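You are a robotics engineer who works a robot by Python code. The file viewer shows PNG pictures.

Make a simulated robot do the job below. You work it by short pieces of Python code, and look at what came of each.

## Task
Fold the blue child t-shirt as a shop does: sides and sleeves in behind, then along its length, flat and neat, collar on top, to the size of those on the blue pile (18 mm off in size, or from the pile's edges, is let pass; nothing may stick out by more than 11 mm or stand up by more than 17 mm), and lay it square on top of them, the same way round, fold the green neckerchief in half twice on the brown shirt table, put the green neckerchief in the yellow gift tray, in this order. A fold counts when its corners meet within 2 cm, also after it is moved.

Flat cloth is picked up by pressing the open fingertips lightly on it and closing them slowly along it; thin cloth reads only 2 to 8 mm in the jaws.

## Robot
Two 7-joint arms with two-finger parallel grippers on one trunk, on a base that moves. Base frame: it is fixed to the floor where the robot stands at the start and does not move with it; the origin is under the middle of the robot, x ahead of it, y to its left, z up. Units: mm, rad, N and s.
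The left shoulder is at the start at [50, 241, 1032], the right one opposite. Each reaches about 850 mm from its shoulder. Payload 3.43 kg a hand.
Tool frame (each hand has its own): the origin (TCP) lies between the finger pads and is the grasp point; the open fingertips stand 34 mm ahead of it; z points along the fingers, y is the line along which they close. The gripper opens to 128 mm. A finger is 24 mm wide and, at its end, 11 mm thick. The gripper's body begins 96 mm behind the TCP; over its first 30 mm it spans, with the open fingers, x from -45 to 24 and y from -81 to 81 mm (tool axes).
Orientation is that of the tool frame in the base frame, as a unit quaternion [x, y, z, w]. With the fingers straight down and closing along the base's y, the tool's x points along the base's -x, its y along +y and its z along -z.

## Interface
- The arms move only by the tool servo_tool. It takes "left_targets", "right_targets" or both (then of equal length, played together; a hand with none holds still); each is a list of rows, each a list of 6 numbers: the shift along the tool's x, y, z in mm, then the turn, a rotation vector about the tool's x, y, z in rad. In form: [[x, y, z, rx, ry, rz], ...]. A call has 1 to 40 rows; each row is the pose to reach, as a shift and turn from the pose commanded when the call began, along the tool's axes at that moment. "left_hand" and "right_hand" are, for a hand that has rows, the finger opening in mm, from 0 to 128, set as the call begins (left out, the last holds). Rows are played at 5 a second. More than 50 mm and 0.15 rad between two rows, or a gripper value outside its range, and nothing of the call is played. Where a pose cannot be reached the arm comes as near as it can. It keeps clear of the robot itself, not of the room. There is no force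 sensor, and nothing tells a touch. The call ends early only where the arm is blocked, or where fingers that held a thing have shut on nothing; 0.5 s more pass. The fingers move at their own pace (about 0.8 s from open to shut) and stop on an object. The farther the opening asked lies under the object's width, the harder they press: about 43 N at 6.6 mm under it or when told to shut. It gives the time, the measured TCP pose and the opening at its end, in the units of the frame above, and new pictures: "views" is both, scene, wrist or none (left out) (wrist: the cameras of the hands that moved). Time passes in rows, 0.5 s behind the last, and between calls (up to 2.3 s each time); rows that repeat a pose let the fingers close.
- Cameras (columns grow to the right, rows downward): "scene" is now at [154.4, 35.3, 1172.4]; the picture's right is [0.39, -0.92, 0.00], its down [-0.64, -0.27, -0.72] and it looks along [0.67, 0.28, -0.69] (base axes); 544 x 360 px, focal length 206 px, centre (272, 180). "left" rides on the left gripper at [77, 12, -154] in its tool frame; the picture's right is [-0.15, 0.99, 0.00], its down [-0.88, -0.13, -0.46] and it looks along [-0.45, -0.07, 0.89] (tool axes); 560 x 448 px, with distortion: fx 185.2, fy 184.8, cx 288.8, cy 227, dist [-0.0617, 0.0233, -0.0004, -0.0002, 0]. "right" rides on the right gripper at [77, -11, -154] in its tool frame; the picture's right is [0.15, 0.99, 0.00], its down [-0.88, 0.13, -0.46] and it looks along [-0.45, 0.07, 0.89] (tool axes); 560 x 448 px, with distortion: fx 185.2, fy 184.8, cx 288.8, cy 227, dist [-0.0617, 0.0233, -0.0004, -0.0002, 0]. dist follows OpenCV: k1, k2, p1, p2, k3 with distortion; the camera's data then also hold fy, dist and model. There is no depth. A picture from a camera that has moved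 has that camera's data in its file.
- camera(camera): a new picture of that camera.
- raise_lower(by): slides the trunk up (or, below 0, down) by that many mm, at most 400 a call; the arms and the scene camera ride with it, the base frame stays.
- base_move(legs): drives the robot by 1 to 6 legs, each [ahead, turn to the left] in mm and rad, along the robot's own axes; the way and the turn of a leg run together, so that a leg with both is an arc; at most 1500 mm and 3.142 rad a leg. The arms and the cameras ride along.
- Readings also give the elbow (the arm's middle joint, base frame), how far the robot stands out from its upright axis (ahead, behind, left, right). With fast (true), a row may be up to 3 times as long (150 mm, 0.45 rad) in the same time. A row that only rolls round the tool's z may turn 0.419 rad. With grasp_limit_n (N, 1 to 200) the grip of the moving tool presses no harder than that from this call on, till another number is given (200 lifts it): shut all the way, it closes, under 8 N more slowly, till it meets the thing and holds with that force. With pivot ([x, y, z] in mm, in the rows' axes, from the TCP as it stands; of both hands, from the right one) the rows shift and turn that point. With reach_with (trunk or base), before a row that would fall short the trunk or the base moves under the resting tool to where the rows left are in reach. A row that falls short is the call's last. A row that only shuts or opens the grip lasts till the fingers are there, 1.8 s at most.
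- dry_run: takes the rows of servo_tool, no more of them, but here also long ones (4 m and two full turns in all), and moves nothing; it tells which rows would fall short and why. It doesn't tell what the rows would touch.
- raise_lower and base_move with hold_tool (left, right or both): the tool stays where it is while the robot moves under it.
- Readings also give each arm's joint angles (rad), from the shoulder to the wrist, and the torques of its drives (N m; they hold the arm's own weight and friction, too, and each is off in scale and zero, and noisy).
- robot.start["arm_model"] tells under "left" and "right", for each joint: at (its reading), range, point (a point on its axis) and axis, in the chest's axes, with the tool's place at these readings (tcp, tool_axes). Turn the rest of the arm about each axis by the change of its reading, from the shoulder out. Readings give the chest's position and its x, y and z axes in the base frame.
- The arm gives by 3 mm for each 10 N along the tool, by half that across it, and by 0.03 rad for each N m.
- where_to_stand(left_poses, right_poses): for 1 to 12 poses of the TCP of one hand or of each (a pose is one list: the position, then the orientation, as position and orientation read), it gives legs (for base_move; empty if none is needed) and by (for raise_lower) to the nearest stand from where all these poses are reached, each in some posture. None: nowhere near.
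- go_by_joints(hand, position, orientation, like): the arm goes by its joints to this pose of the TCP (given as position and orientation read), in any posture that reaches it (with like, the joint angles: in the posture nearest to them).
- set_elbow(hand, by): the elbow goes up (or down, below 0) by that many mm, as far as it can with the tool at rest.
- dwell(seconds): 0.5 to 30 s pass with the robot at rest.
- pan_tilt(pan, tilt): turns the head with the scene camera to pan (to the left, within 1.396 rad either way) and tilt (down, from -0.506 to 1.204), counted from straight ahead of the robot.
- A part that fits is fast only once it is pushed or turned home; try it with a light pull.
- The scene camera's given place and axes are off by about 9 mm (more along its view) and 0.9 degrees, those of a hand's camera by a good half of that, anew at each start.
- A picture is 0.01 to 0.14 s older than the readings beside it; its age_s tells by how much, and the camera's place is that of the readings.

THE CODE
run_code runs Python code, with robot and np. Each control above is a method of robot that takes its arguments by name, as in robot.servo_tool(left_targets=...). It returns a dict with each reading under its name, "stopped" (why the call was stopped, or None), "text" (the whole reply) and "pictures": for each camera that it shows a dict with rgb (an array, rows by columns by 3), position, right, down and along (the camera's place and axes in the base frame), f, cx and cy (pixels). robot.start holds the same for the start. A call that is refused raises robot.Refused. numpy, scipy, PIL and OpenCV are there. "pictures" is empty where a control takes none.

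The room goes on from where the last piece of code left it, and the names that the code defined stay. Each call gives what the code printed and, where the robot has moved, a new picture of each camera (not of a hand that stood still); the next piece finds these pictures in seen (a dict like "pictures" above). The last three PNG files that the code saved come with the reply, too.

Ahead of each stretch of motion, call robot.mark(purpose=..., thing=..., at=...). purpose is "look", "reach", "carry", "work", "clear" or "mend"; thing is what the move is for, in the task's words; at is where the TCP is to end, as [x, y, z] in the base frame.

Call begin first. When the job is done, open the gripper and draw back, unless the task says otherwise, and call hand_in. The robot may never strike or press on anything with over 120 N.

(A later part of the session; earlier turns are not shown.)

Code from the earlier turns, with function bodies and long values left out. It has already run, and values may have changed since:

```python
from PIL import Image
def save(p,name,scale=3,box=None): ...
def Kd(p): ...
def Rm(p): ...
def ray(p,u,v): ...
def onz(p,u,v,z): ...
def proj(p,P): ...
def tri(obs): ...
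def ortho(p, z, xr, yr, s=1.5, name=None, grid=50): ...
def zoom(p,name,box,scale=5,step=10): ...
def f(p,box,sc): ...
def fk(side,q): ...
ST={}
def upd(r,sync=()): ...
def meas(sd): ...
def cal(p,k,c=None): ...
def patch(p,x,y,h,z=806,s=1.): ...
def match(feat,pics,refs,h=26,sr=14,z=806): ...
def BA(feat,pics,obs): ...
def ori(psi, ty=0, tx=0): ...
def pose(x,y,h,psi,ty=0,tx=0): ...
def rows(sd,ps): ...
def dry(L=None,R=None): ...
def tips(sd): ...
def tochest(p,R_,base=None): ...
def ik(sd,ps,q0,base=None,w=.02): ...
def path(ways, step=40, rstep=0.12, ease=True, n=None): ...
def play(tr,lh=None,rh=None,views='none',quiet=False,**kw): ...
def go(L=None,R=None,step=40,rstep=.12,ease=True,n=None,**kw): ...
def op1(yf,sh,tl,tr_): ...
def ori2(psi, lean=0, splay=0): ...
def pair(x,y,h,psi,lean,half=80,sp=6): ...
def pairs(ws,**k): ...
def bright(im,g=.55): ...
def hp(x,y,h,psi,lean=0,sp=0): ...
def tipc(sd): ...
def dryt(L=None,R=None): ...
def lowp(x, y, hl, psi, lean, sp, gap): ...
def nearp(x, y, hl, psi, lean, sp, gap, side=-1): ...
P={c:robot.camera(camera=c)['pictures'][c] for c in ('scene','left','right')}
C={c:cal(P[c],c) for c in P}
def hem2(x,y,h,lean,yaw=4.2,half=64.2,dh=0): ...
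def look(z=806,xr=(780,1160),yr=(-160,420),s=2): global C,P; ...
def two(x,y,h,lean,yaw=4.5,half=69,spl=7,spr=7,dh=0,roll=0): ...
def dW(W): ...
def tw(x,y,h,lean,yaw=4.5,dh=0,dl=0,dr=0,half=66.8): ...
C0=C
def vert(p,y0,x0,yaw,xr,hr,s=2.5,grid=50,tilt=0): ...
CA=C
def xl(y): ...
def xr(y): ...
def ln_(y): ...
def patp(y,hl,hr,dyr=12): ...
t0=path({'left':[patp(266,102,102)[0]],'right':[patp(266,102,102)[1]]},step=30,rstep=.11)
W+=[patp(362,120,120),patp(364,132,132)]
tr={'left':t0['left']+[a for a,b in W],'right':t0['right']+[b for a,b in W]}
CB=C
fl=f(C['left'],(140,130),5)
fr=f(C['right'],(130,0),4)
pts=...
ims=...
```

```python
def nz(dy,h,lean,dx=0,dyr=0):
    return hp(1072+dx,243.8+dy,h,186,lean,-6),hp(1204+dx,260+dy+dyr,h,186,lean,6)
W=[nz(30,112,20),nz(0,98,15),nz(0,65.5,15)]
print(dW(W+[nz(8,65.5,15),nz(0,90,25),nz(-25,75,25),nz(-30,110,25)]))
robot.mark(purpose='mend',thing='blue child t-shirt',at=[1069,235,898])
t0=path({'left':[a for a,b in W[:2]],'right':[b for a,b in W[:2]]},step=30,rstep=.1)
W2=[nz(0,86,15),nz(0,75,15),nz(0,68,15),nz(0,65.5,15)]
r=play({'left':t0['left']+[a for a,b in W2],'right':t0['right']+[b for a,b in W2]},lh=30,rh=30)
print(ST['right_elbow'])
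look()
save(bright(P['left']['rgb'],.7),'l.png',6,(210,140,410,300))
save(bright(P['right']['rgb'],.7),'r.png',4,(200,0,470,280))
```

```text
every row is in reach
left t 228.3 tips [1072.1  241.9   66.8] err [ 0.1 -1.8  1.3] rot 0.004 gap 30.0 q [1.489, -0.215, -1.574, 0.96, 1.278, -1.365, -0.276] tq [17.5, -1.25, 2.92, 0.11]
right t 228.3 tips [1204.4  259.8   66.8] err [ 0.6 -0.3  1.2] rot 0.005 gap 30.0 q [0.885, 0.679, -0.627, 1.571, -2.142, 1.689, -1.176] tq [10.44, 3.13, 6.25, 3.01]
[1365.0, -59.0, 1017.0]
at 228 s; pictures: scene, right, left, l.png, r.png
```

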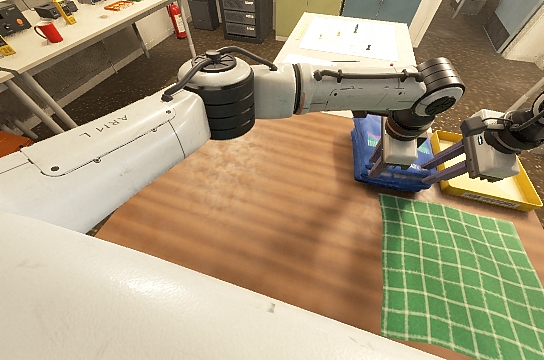

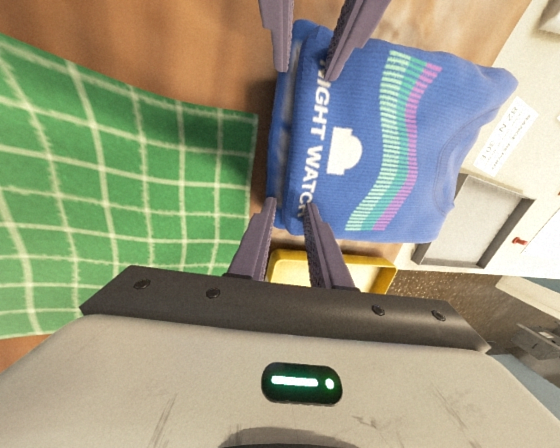

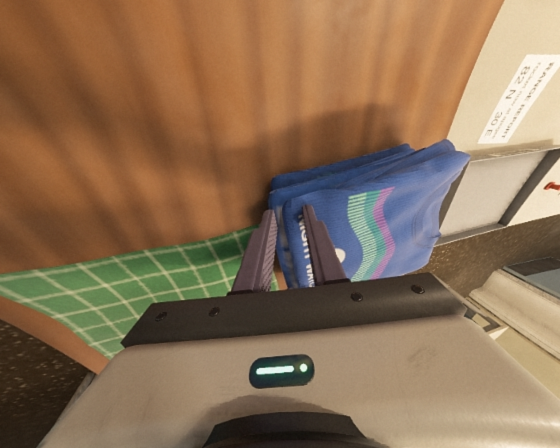

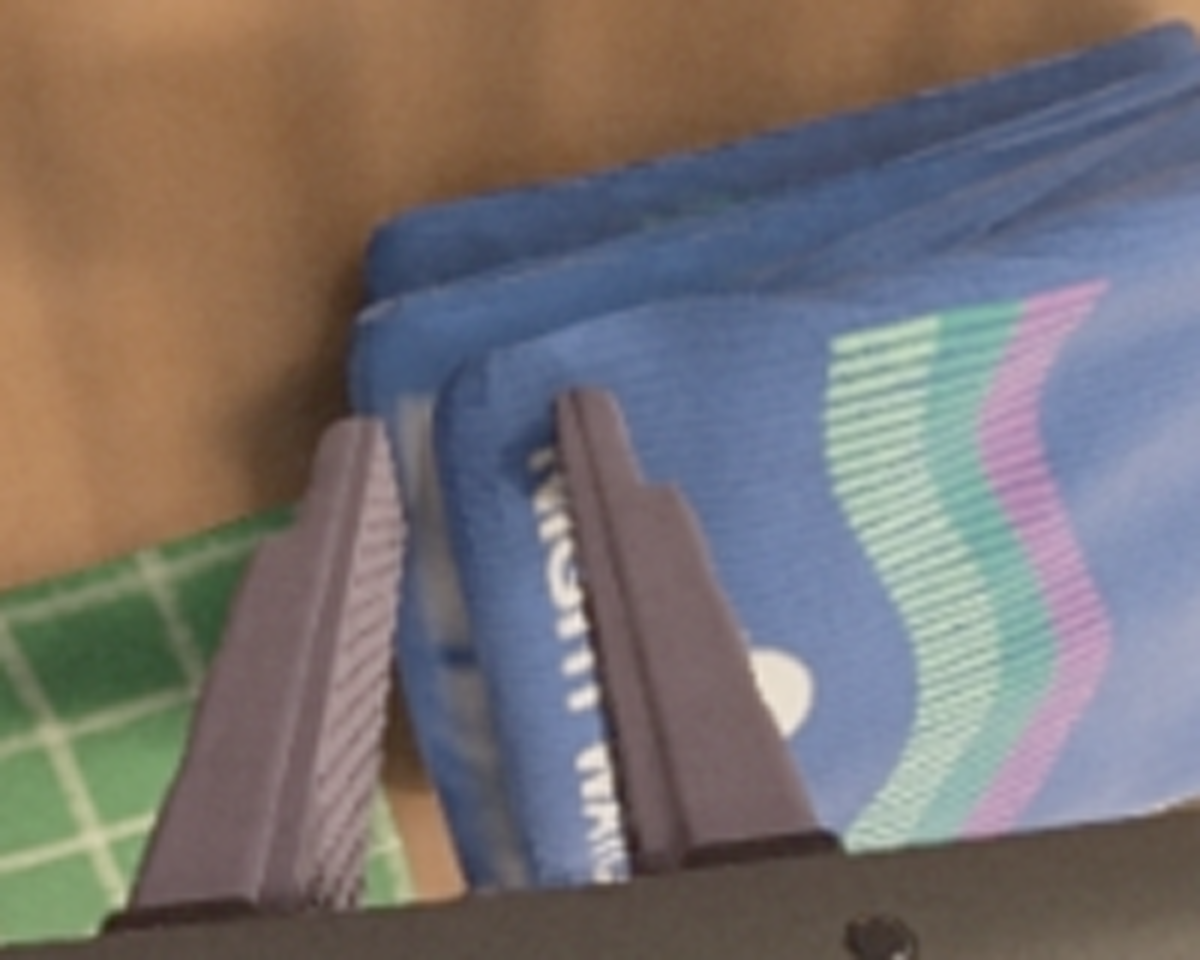

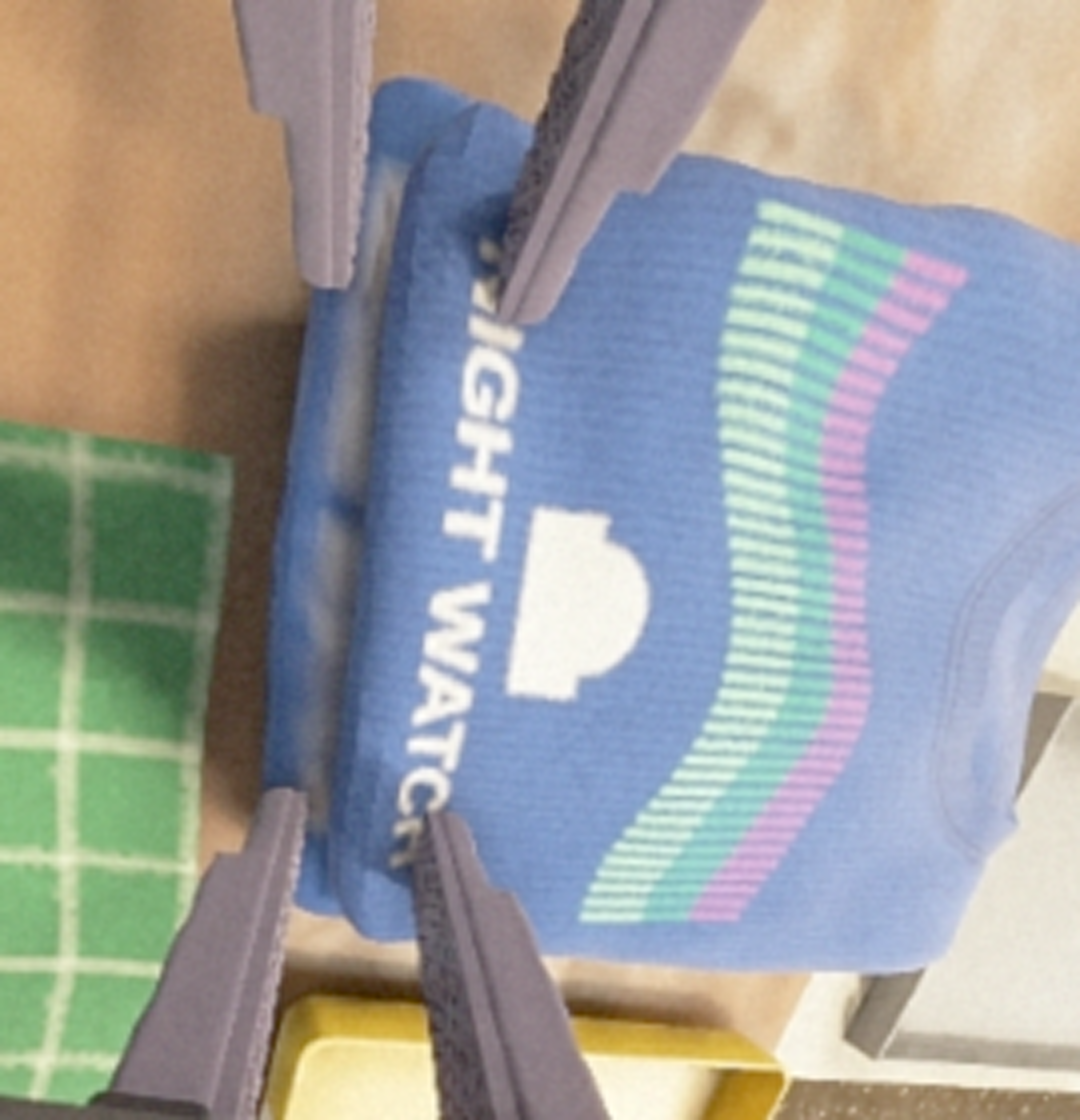

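```python
W=[nz(d,65.5+d*.2,15) for d in (.5,1.5,3,4.5,6,7.5,8.5,9)]
W+=[W[-1]]
r=play({'left':[a for a,b in W],'right':[b for a,b in W]},lh=0,rh=0,grasp_limit_n=7.5)
look()
save(bright(P['left']['rgb'],.7),'l.png',6,(210,140,410,300))
save(bright(P['right']['rgb'],.7),'r.png',4,(200,0,470,280))
ims=[bright(ortho(C[k],850,(1000,1280),(200,320),3,grid=20),.6) for k in ('right','left')]
Image.fromarray(np.hstack(ims)).save('o5.png')
```

```text
left t 232.3 tips [1072.4  250.1   67.8] err [ 0.4 -2.5  0.5] rot 0.006 gap 2.7 q [1.487, -0.232, -1.564, 0.904, 1.279, -1.36, -0.314] tq [19.55, -0.72, 3.01, -0.31]
right t 232.3 tips [1204.5  267.3   68.2] err [ 0.6 -1.8  0.8] rot 0.005 gap 2.3 q [0.909, 0.663, -0.639, 1.531, -2.145, 1.688, -1.192] tq [10.92, 2.64, 6.06, 2.65]
at 232 s; pictures: scene, right, left, l.png, r.png, o5.png
```

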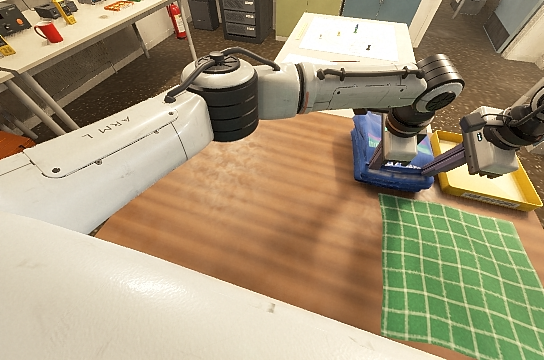

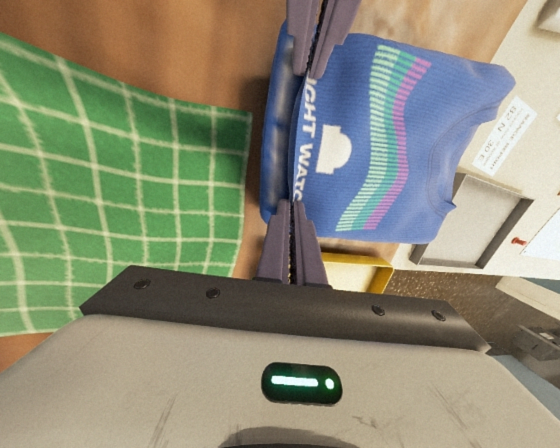

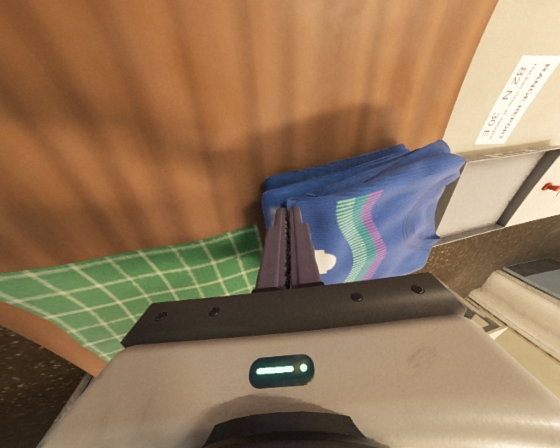

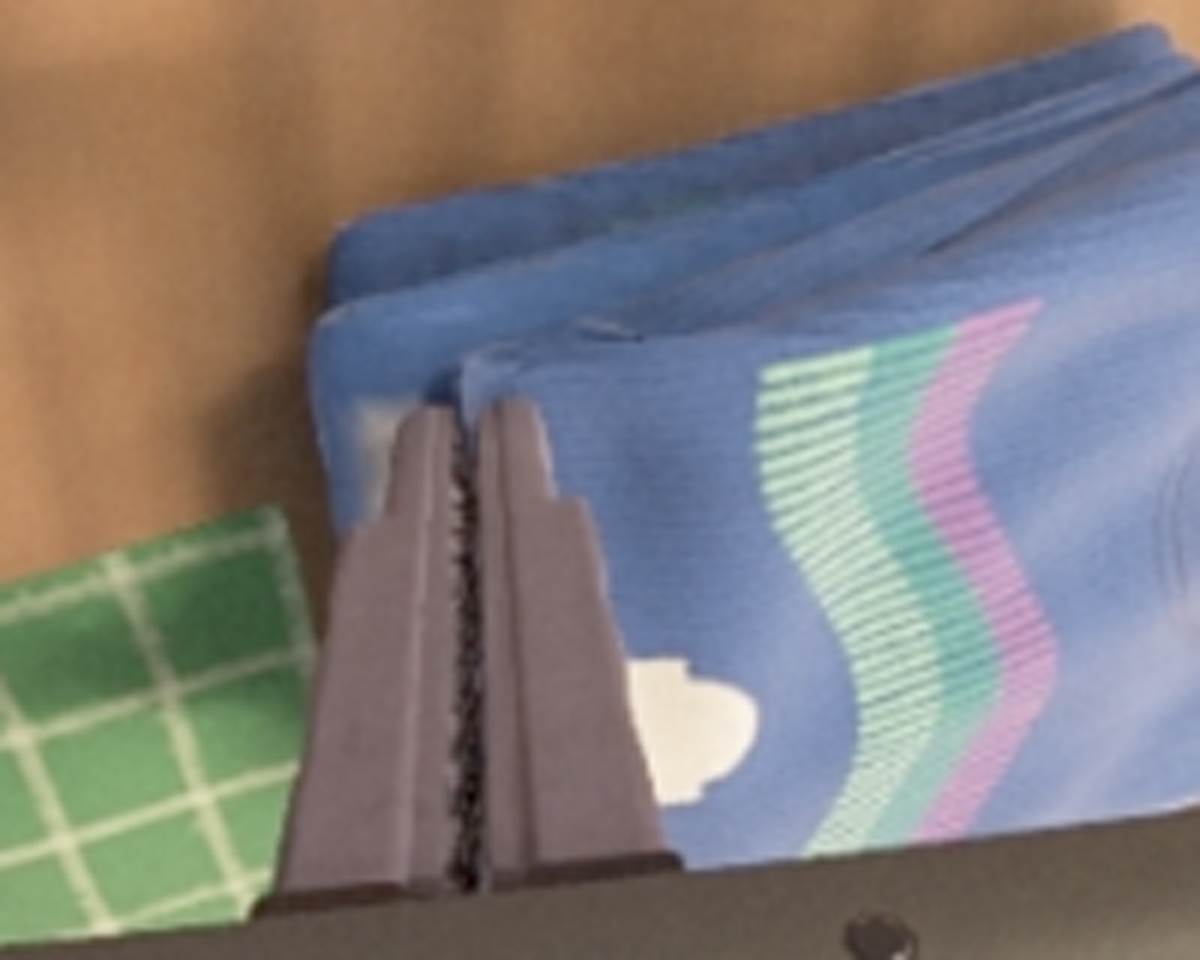

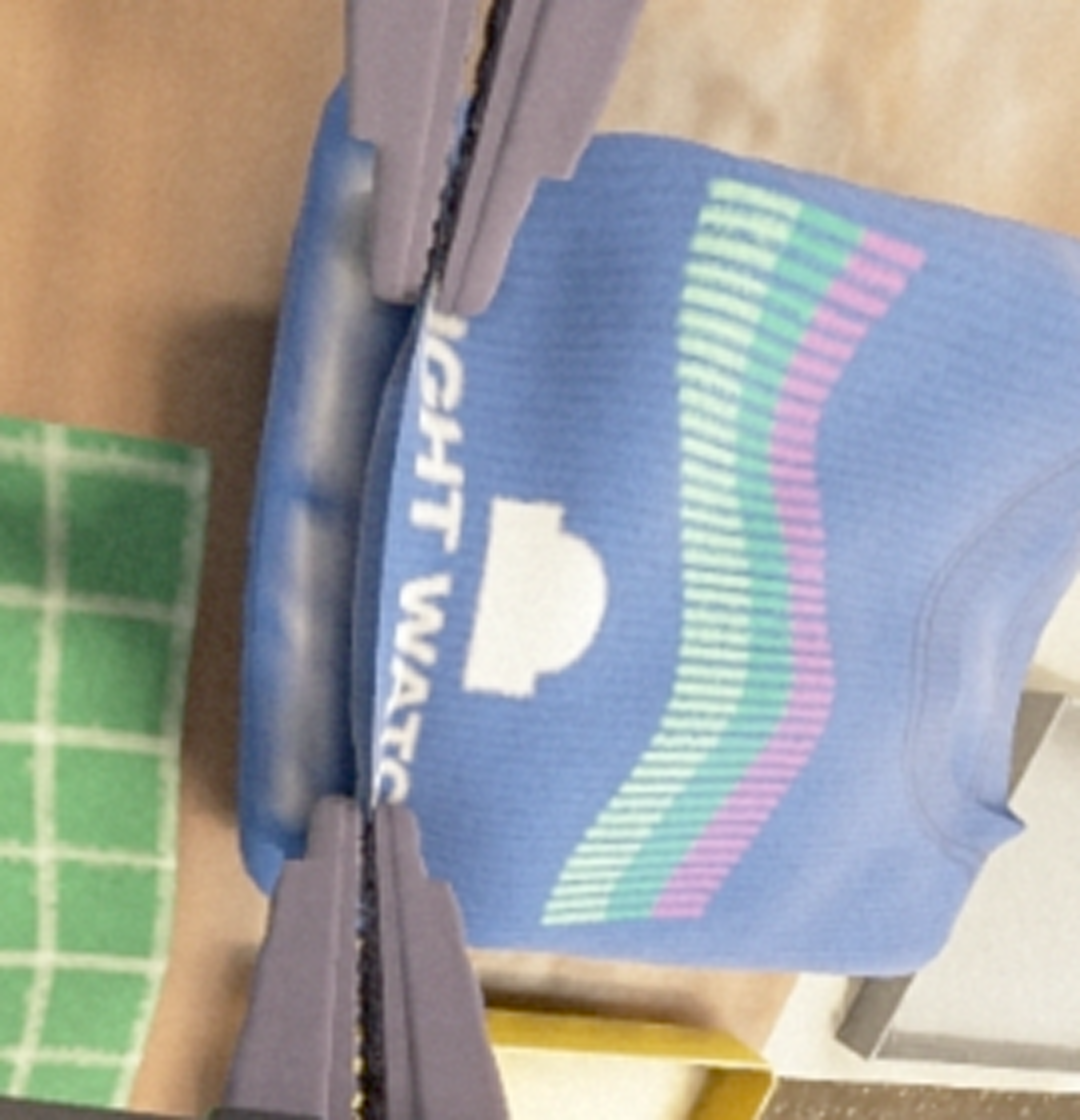

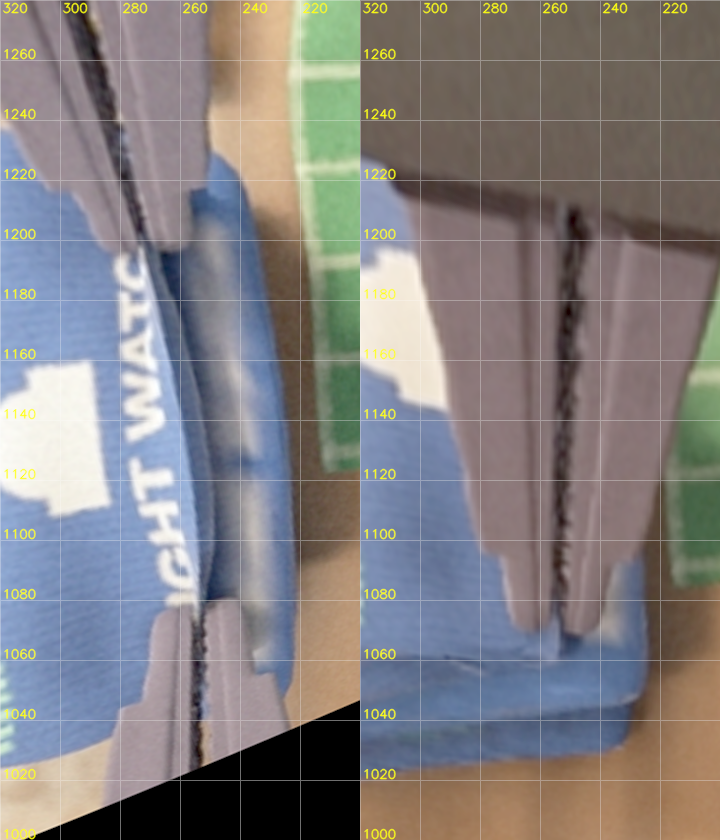

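```python
fl=f(C['left'],(210,140),6);fr=f(C['right'],(200,0),4)
pts=dict(greenL=[fl(760,370),fr(712,180)],pinkL=[fl(1043,300),fr(926,250)],pinkL2=[fl(960,323),fr(866,230)],cloudtop=[fl(757,722),fr(608,600)])
for nm,o in pts.items(): print(nm,*tri(o))
ims=[bright(ortho(c['left'],808,(980,1160),(200,520),2,grid=20),.6) for c in (CB,C)]
Image.fromarray(np.hstack(ims)).save('o4.png')
ims=[bright(ortho(C[k],872,(990,1270),(220,530),2,grid=20),.7) for k in ('right','left')]
Image.fromarray(np.hstack(ims)).save('o3.png')
```

```text
greenL [1053.2102  295.8495  887.1336] [array([-1.4, -0.1]), array([1.8, 0.3])]
pinkL [1046.2727  349.1655  890.7352] [array([-1.5, -0.2]), array([ 2.1, -0. ])]
pinkL2 [1048.6033  332.7945  890.1675] [array([-1.5, -0.2]), array([1.9, 0.1])]
cloudtop [1131.9429  301.7138  890.096 ] [array([-1. , -0.2]), array([1.4, 0.3])]
at 232 s; pictures: o4.png, o3.png
```

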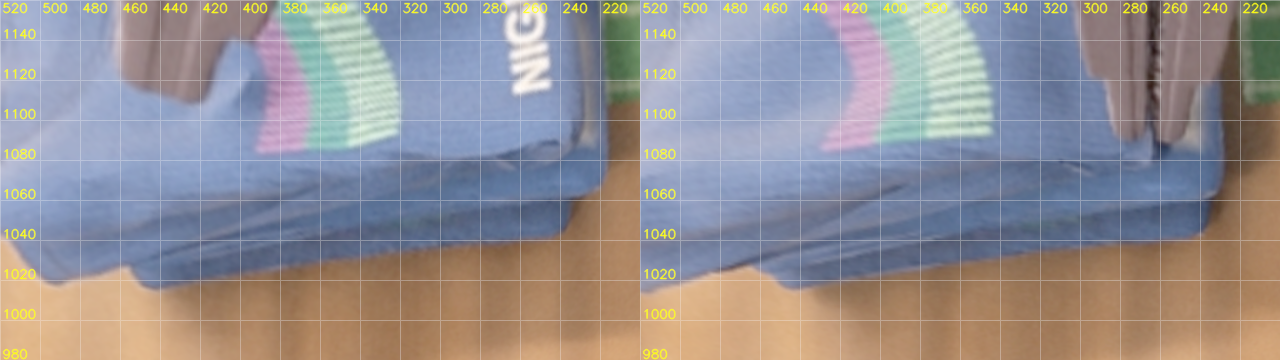

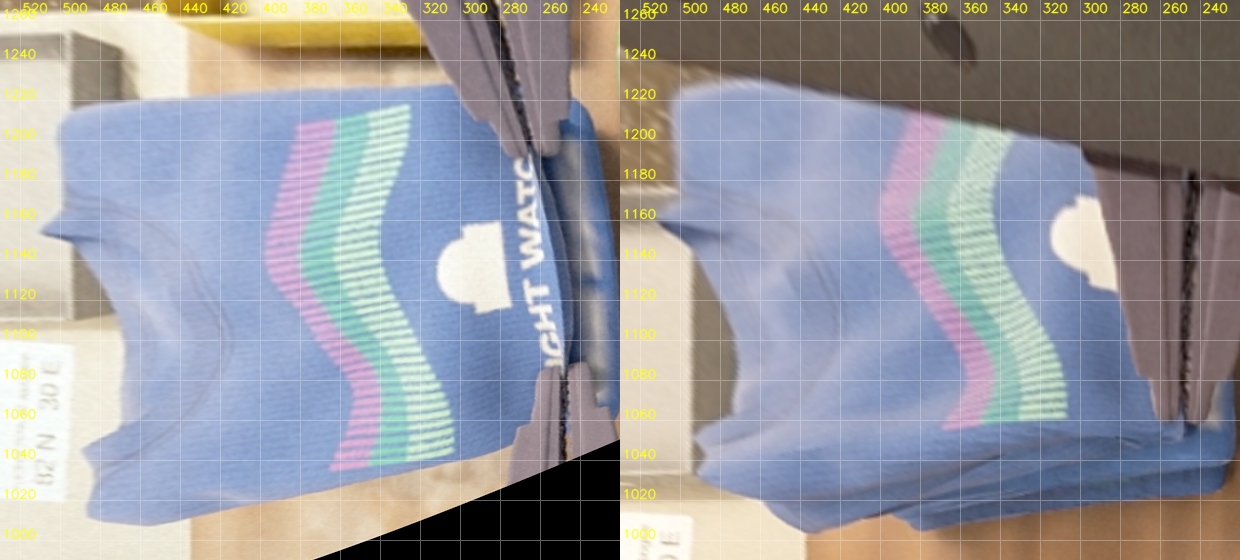

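```python
W=[nz(7,76,20),nz(-2,81,29,dx=-.5,dyr=-2),nz(-10,79,36,dx=-1,dyr=-4)]
print(dW(W))
robot.mark(purpose='mend',thing='blue child t-shirt',at=[1070,214,906])
r=go([a for a,b in W],[b for a,b in W],step=6,rstep=.07,grasp_limit_n=14)
print(ST['right_elbow'])
look()
save(bright(P['left']['rgb'],.7),'l.png',6,(230,120,470,290))
save(bright(P['right']['rgb'],.7),'r.png',4,(210,0,480,280))
ims=[bright(ortho(C[k],872,(990,1270),(200,530),2,grid=20),.7) for k in ('right','left')]
Image.fromarray(np.hstack(ims)).save('o3.png')
```

```text
every row is in reach
left t 234.2 tips [1071.6  231.8   78.8] err [ 0.6 -1.9 -0.2] rot 0.006 gap 2.3 q [1.555, -0.161, -1.766, 1.375, 0.948, -1.351, 0.168] tq [19.1, -1.05, 4.03, -0.75]
right t 234.2 tips [1203.7  246.2   79.2] err [0.6 0.3 0.2] rot 0.005 gap 2.3 q [0.55, 0.874, -0.483, 1.99, -2.295, 1.36, -1.056] tq [8.85, 4.58, 7.38, 3.07]
[1411.0, -138.0, 996.0]
at 234 s; pictures: scene, right, left, l.png, r.png, o3.png
```

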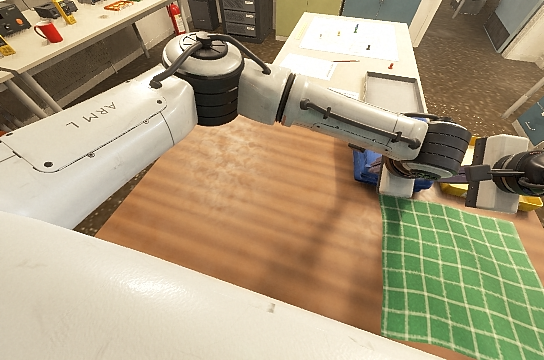

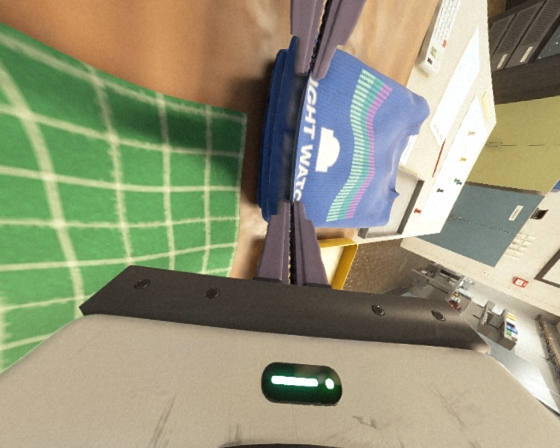

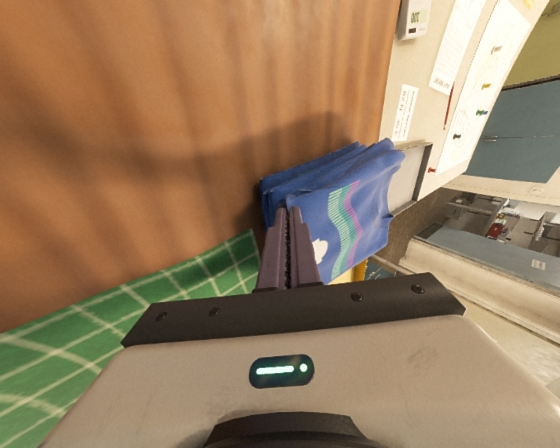

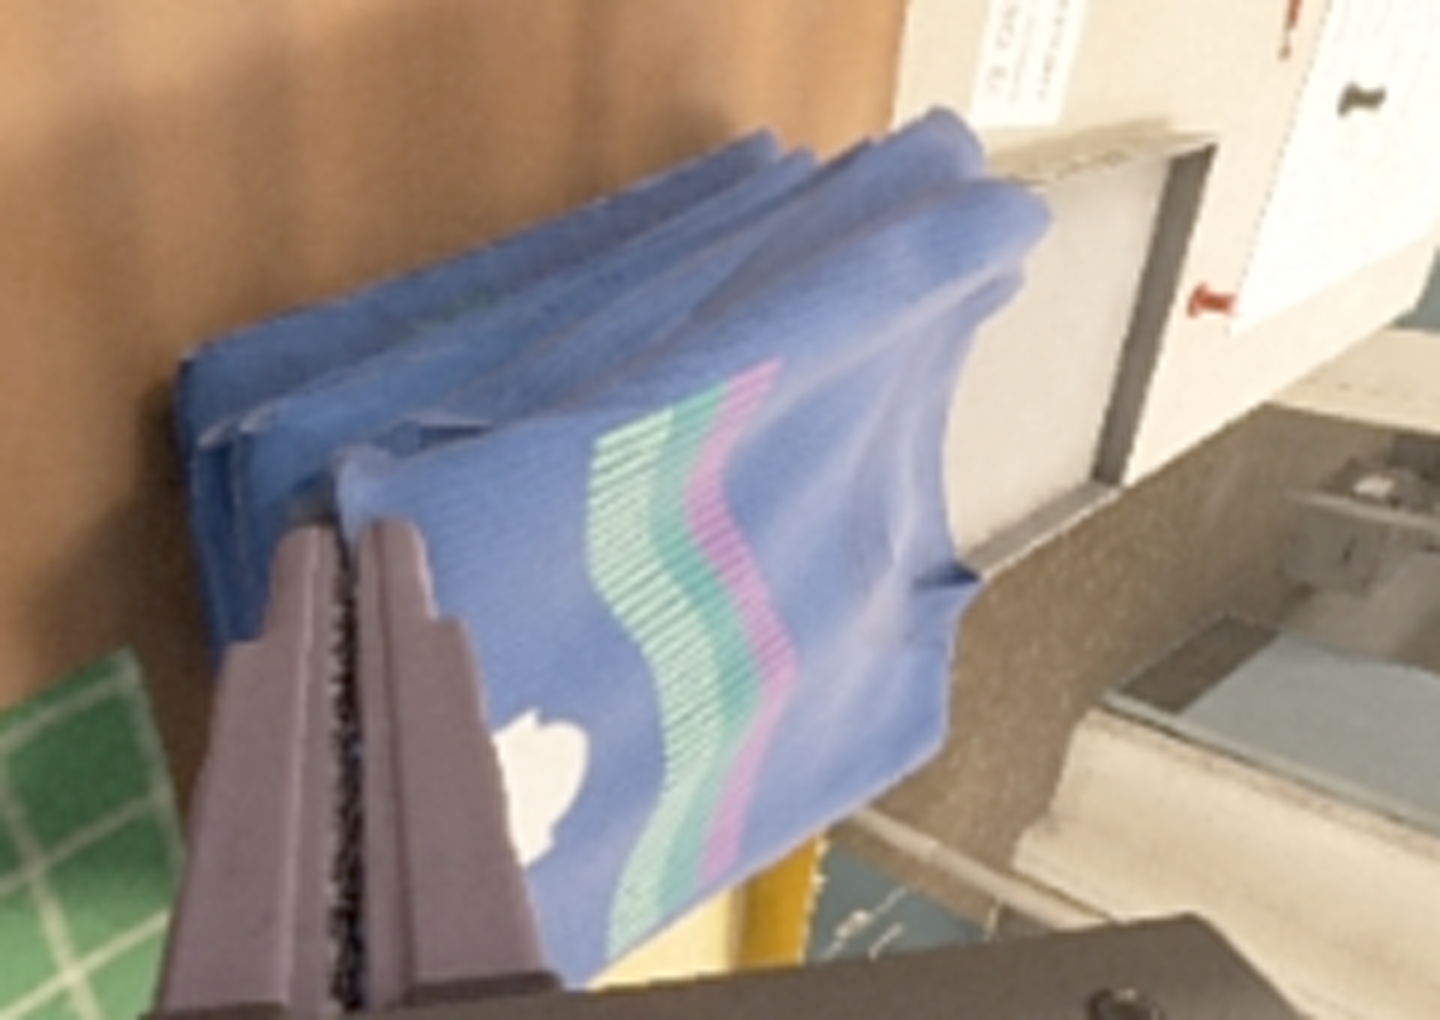

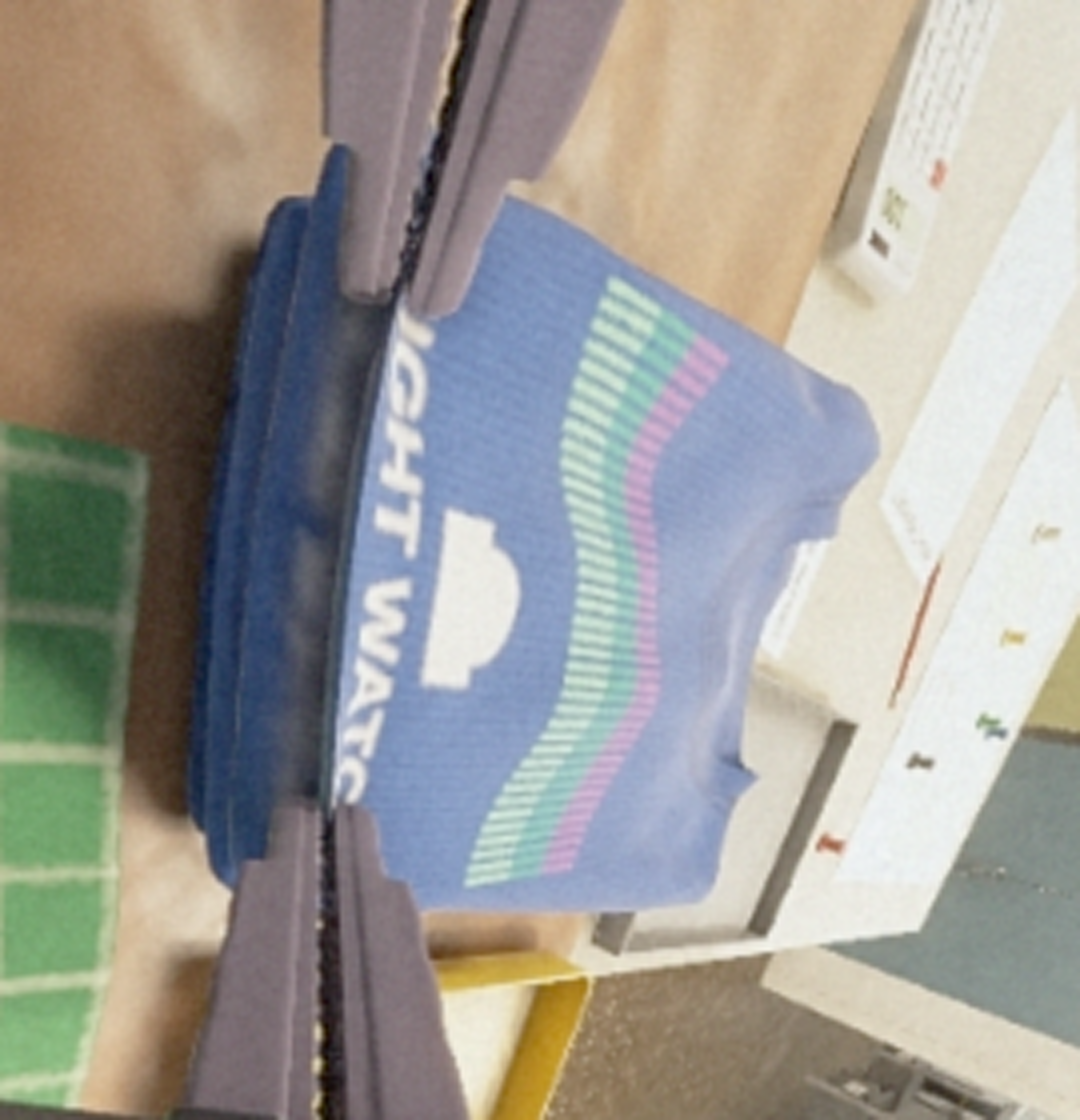

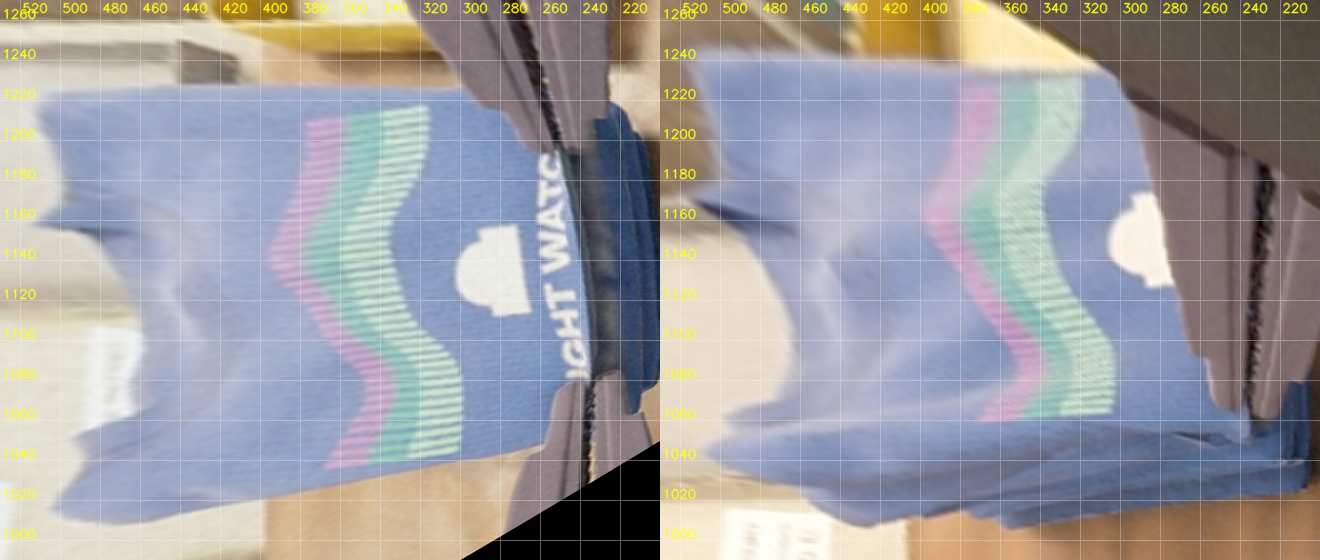

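```python
fl=f(C['left'],(230,120),6);fr=f(C['right'],(210,0),4)
pts=dict(greenL=[fl(597,440),fr(613,278)],pinkL=[fl(779,360),fr(728,356)],tipR=[fl(983,577),fr(757,778)],tipL=[fl(1026,280),fr(836,533)],shL=[fl(1050,212),fr(879,440)],shL2=[fl(1010,182),fr(845,388)],shR=[fl(945,742),fr(706,898)],kerch=[fl(130,648),fr(148,456)],botNose=[fl(180,368),fr(282,200)])
for nm,o in pts.items(): print(nm,*tri(o))
for nm,uv,z in (('pile top shL',(872,142),850),('pile mid shL',(808,150),832),('pile bot shL',(766,130),812),('hem L',(938,108),862),('hem L',(938,108),858),('hem L',(938,108),866)):
    print(nm,onz(*fl(*uv),z))
```

```text
greenL [1055.255   285.6942  887.3506] [array([-1., -0.]), array([1.3, 0.3])]
pinkL [1049.7265  339.3502  890.5126] [array([-1.1, -0.1]), array([1.3, 0.2])]
tipR [1157.9815  491.882   880.4031] [array([-0.5, -0.1]), array([0.5, 0.2])]
tipL [1055.6544  475.2031  880.3342] [array([-0.8, -0.1]), array([0.9, 0.1])]
shL [1031.991   447.0293  894.4848] [array([-1.2, -0.1]), array([1.3, 0.1])]
shL2 [1022.8097  426.2851  888.7823] [array([-3.7, -0. ]), array([4. , 0.2])]
shR [1215.9053  475.8965  886.4641] [array([-0.8, -0.2]), array([0.9, 0.3])]
kerch [1113.4762  216.7754  797.7305] [array([-1.2,  0.2]), array([1.5, 0.5])]
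botNose [1044.0812  235.9041  811.0469] [array([-0.7,  0.1]), array([0.9, 0.4])]
pile top shL [1016.0566  436.4015  850.    ]
pile mid shL [1018.6759  433.742   832.    ]
pile bot shL [1014.6219  441.2891  812.    ]
hem L [1007.9335  446.5685  862.    ]
hem L [1008.5797  454.0946  858.    ]
hem L [1007.2872  439.0424  866.    ]
at 234 s; pictures: none, as the robot has not moved
```

```python
W=[nz(-13,75,27,dx=-1.5,dyr=-5),nz(-13.5,67.5,16,dx=-2,dyr=-5.5)]
print(dW(W))
r=go([a for a,b in W],[b for a,b in W],step=5,rstep=.07,quiet=False)
robot.mark(purpose='clear',thing='blue child t-shirt',at=[1064,240,950])
W=[nz(-14.5,68.5,16,dx=-2,dyr=-5.5),nz(-17,71,16,dx=-2,dyr=-5.5),nz(-19,77,16,dx=-2,dyr=-5.5),nz(-20,88,16,dx=-2,dyr=-5.5),nz(-14,108,17,dx=-2,dyr=-5),nz(8,124,19,dx=-5,dyr=-4),nz(36,132,22,dx=-9,dyr=-4),nz(52,134,24,dx=-12,dyr=-4)]
r=play({'left':[a for a,b in W],'right':[b for a,b in W]},lh=14,rh=14)
look()
save(bright(P['left']['rgb'],.7),'l.png',6,(160,130,400,320))
save(bright(P['right']['rgb'],.7),'r.png',4,(150,0,440,280))
ims=[bright(ortho(C[k],872,(990,1270),(190,520),2,grid=20),.7) for k in ('right','left')]
Image.fromarray(np.hstack(ims)).save('o3.png')
```

```text
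every row is in reach
left t 236.3 tips [1070.2  228.7   67.7] err [ 0.3 -1.5  0.3] rot 0.008 gap 2.3 q [1.517, -0.18, -1.621, 1.07, 1.293, -1.353, -0.197] tq [18.29, -1.47, 3.59, -0.6]
right t 236.3 tips [1202.7  241.1   68.7] err [0.8 0.1 1.2] rot 0.003 gap 2.7 q [0.834, 0.723, -0.606, 1.681, -2.133, 1.695, -1.126] tq [9.55, 3.31, 5.9, 3.03]
left t 239.1 tips [1060.4  294.   133. ] err [ 0.5 -1.6 -0.9] rot 0.01 gap 14.4 q [1.611, -0.209, -1.573, 0.923, 1.246, -1.358, -0.323] tq [20.76, -0.29, 3.51, -0.35]
right t 239.1 tips [1192.6  307.2  134.1] err [ 0.6 -0.6  0.2] rot 0.006 gap 13.7 q [1.016, 0.634, -0.618, 1.532, -2.178, 1.669, -1.187] tq [11.92, 2.41, 6.85, 3.31]
at 239 s; pictures: scene, right, left, l.png, r.png, o3.png
```

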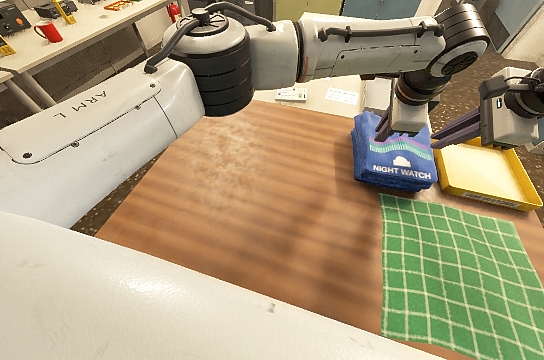

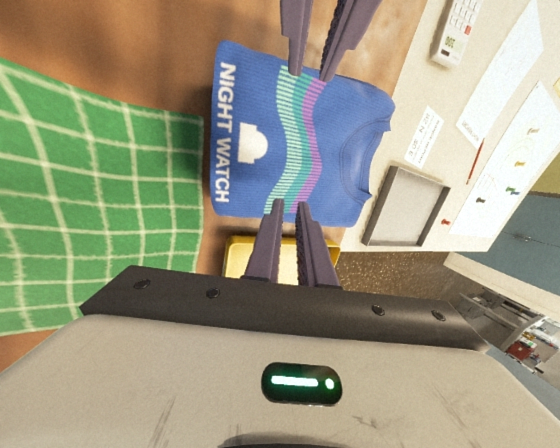

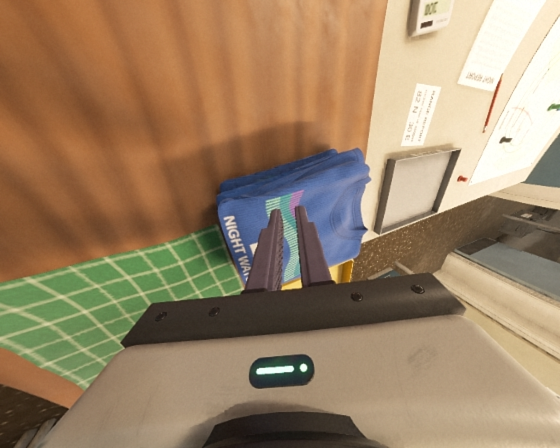

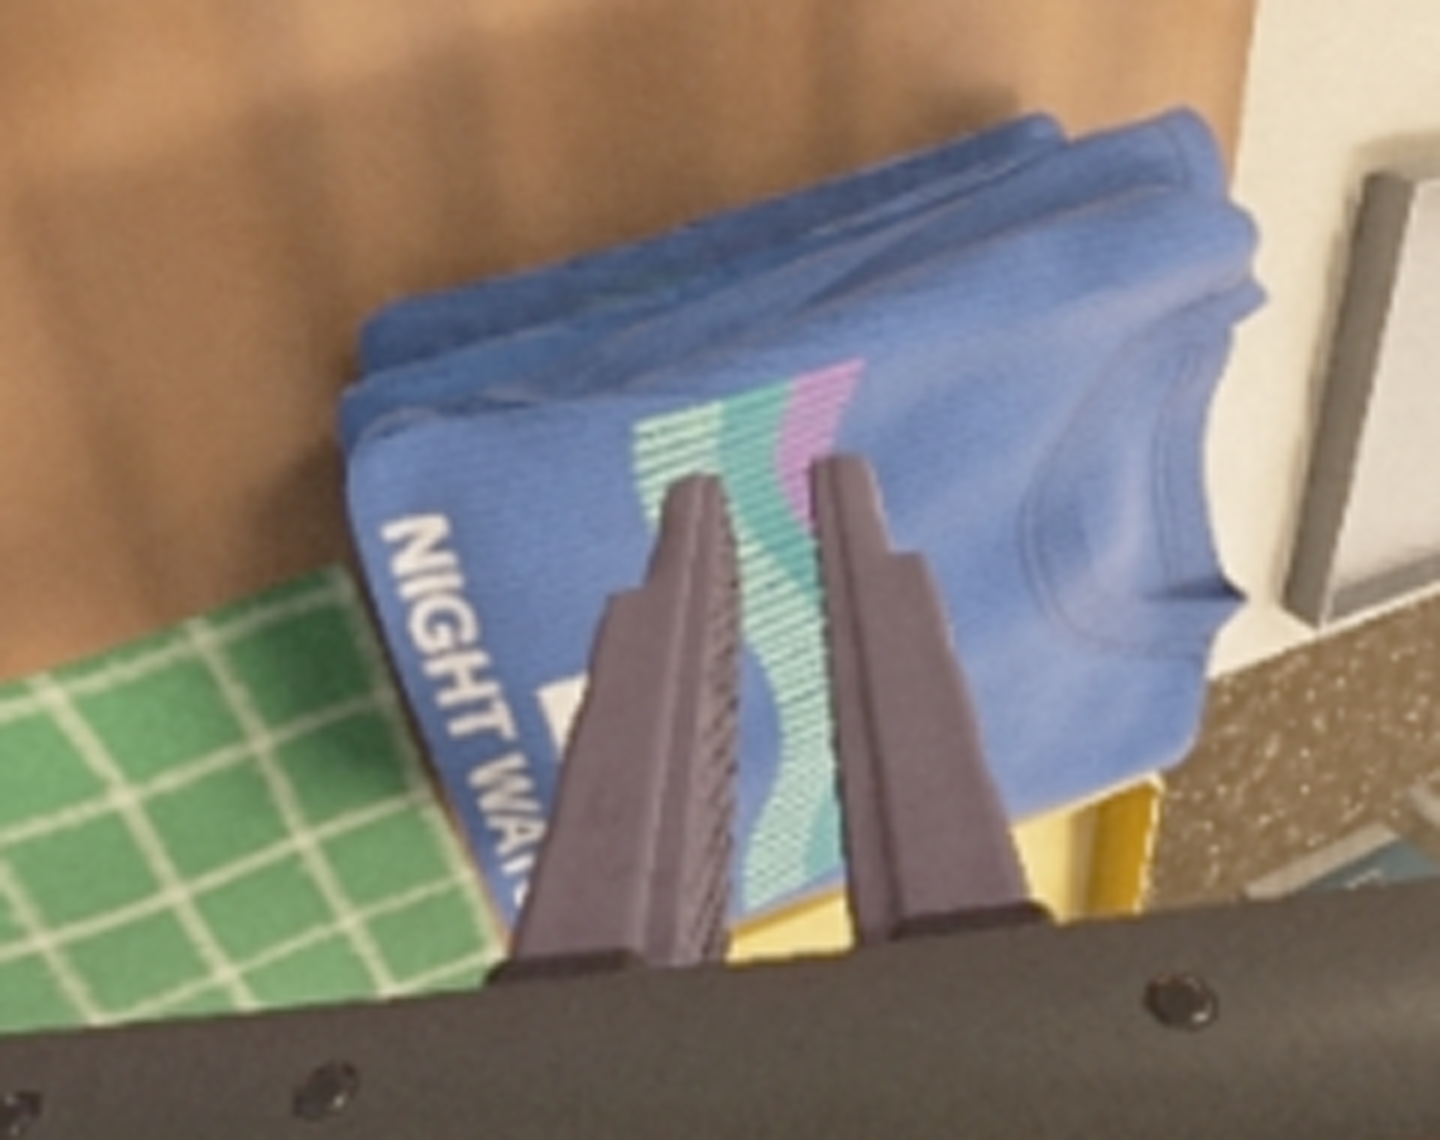

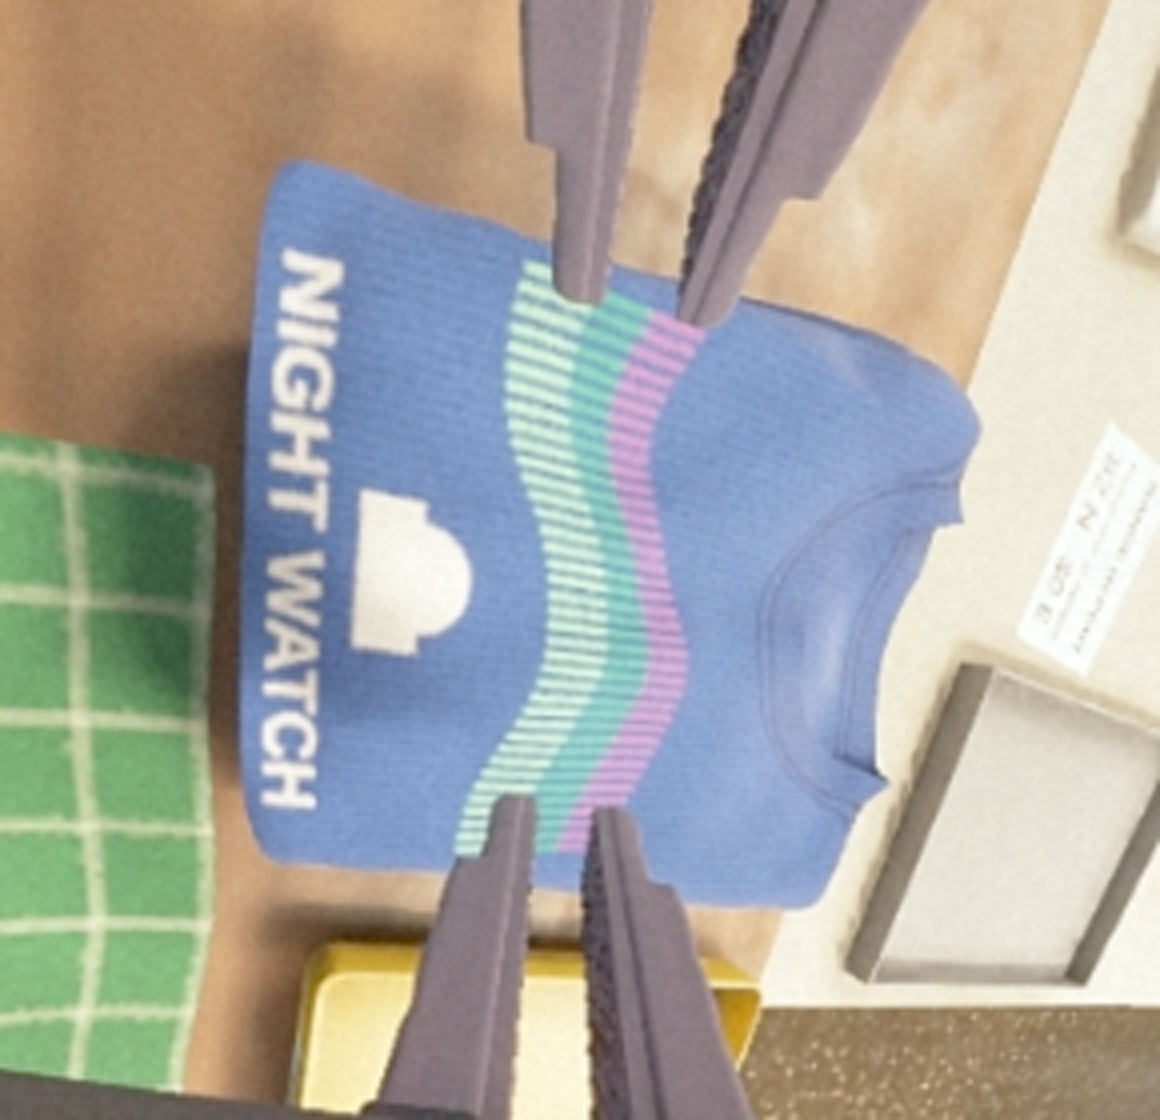

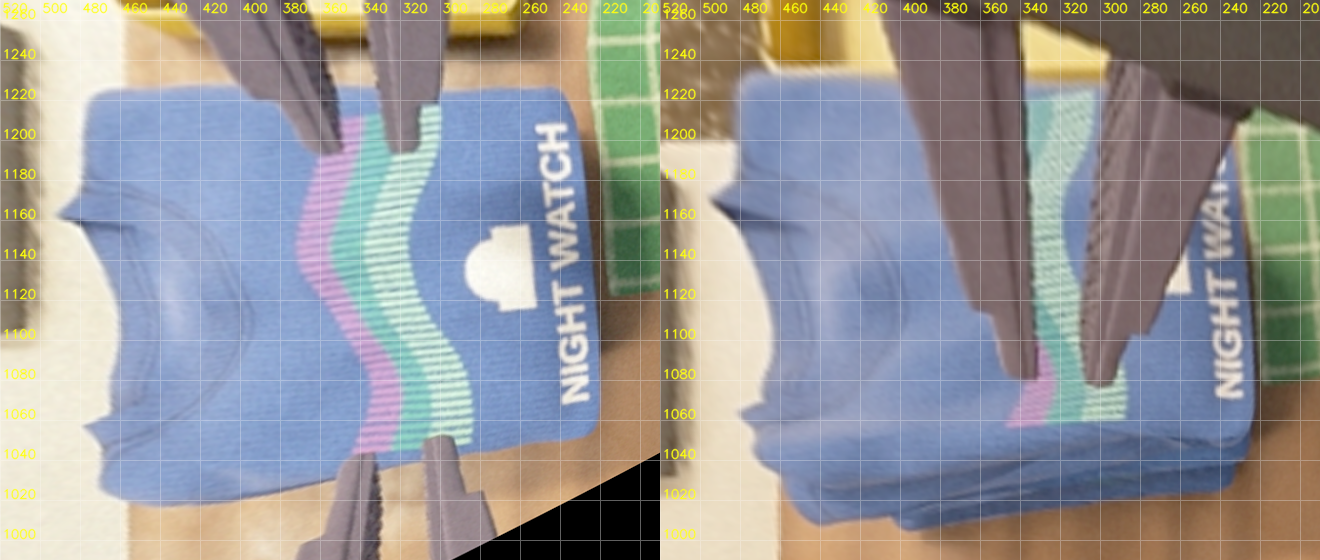

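```python
CD=C
fl=f(C['left'],(160,130),6);fr=f(C['right'],(150,0),4)
pts=dict(greenL=[fl(632,426),fr(528,262)],pinkL=[fl(864,359),fr(708,328)],N=[fl(415,513),fr(344,260)],Nb=[fl(384,527),fr(286,250)],cloud=[fl(538,686),fr(361,490)],tipR=[fl(1249,597),fr(889,783)],tipL=[fl(1268,297),fr(964,522)],shL=[fl(1255,228),fr(978,420)],shR=[fl(1190,757),fr(815,900)],noseL=[fl(358,440),fr(290,163)],neck=[fl(1018,530),fr(757,630)],kerch=[fl(342,565),fr(212,466)])
for nm,o in pts.items(): print(nm,*tri(o))
for nm,uv,z in (('pile bot shL',(1040,113),812),('pile top noseL',(345,392),850),('pile bot noseL',(365,322),811),('hem L',(1183,108),862),('hem L',(1183,108),858),('hem L',(1183,108),866)):
    print(nm,onz(*fl(*uv),z))
save(bright(P['scene']['rgb'],.7),'s.png',10,(340,90,460,200))
print(C['left']['position'],C['right']['position'])
```

```text
greenL [1054.8306  281.8496  886.4385] [array([-0.9,  0.1]), array([1. , 0.4])]
pinkL [1049.448   336.052   889.2819] [array([-1.1,  0. ]), array([1.3, 0.4])]
N [1068.2543  237.2368  875.9001] [array([ 1.1, -0.2]), array([-1.5, -0.7])]
Nb [1070.7122  227.3465  873.4239] [array([-1.3,  0.3]), array([1.8, 0.8])]
cloud [1117.4231  252.104   879.2321] [array([-1.2,  0.2]), array([1.6, 0.5])]
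tipR [1161.3475  484.0865  879.5783] [array([-0.7, -0.1]), array([0.8, 0.2])]
tipL [1059.2288  471.2356  879.3433] [array([-0.5, -0. ]), array([0.5, 0.1])]
shL [1034.3784  446.4946  892.712 ] [array([-1.2, -0.1]), array([1.3, 0.2])]
shR [1216.1142  462.0303  884.9163] [array([-1.3, -0.3]), array([1.4, 0.5])]
noseL [1052.1432  226.5948  868.3923] [array([-1.5,  0.3]), array([2. , 1.1])]
neck [1119.0244  398.5678  868.3317] [array([-0.1, -0. ]), array([0.1, 0. ])]
kerch [1113.5869  215.6559  797.9242] [array([-0.9,  0.2]), array([1.2, 0.4])]
pile bot shL [1014.3289  440.4722  812.    ]
pile top noseL [1047.3524  228.6861  850.    ]
pile bot noseL [1043.0356  238.3804  811.    ]
hem L [1009.093   449.4577  862.    ]
hem L [1009.7981  453.2148  858.    ]
hem L [1008.3879  445.7007  866.    ]
[ 966.6239  223.1687 1102.921 ] [1146.9384  215.2159 1102.7893]
at 239 s; pictures: s.png
```

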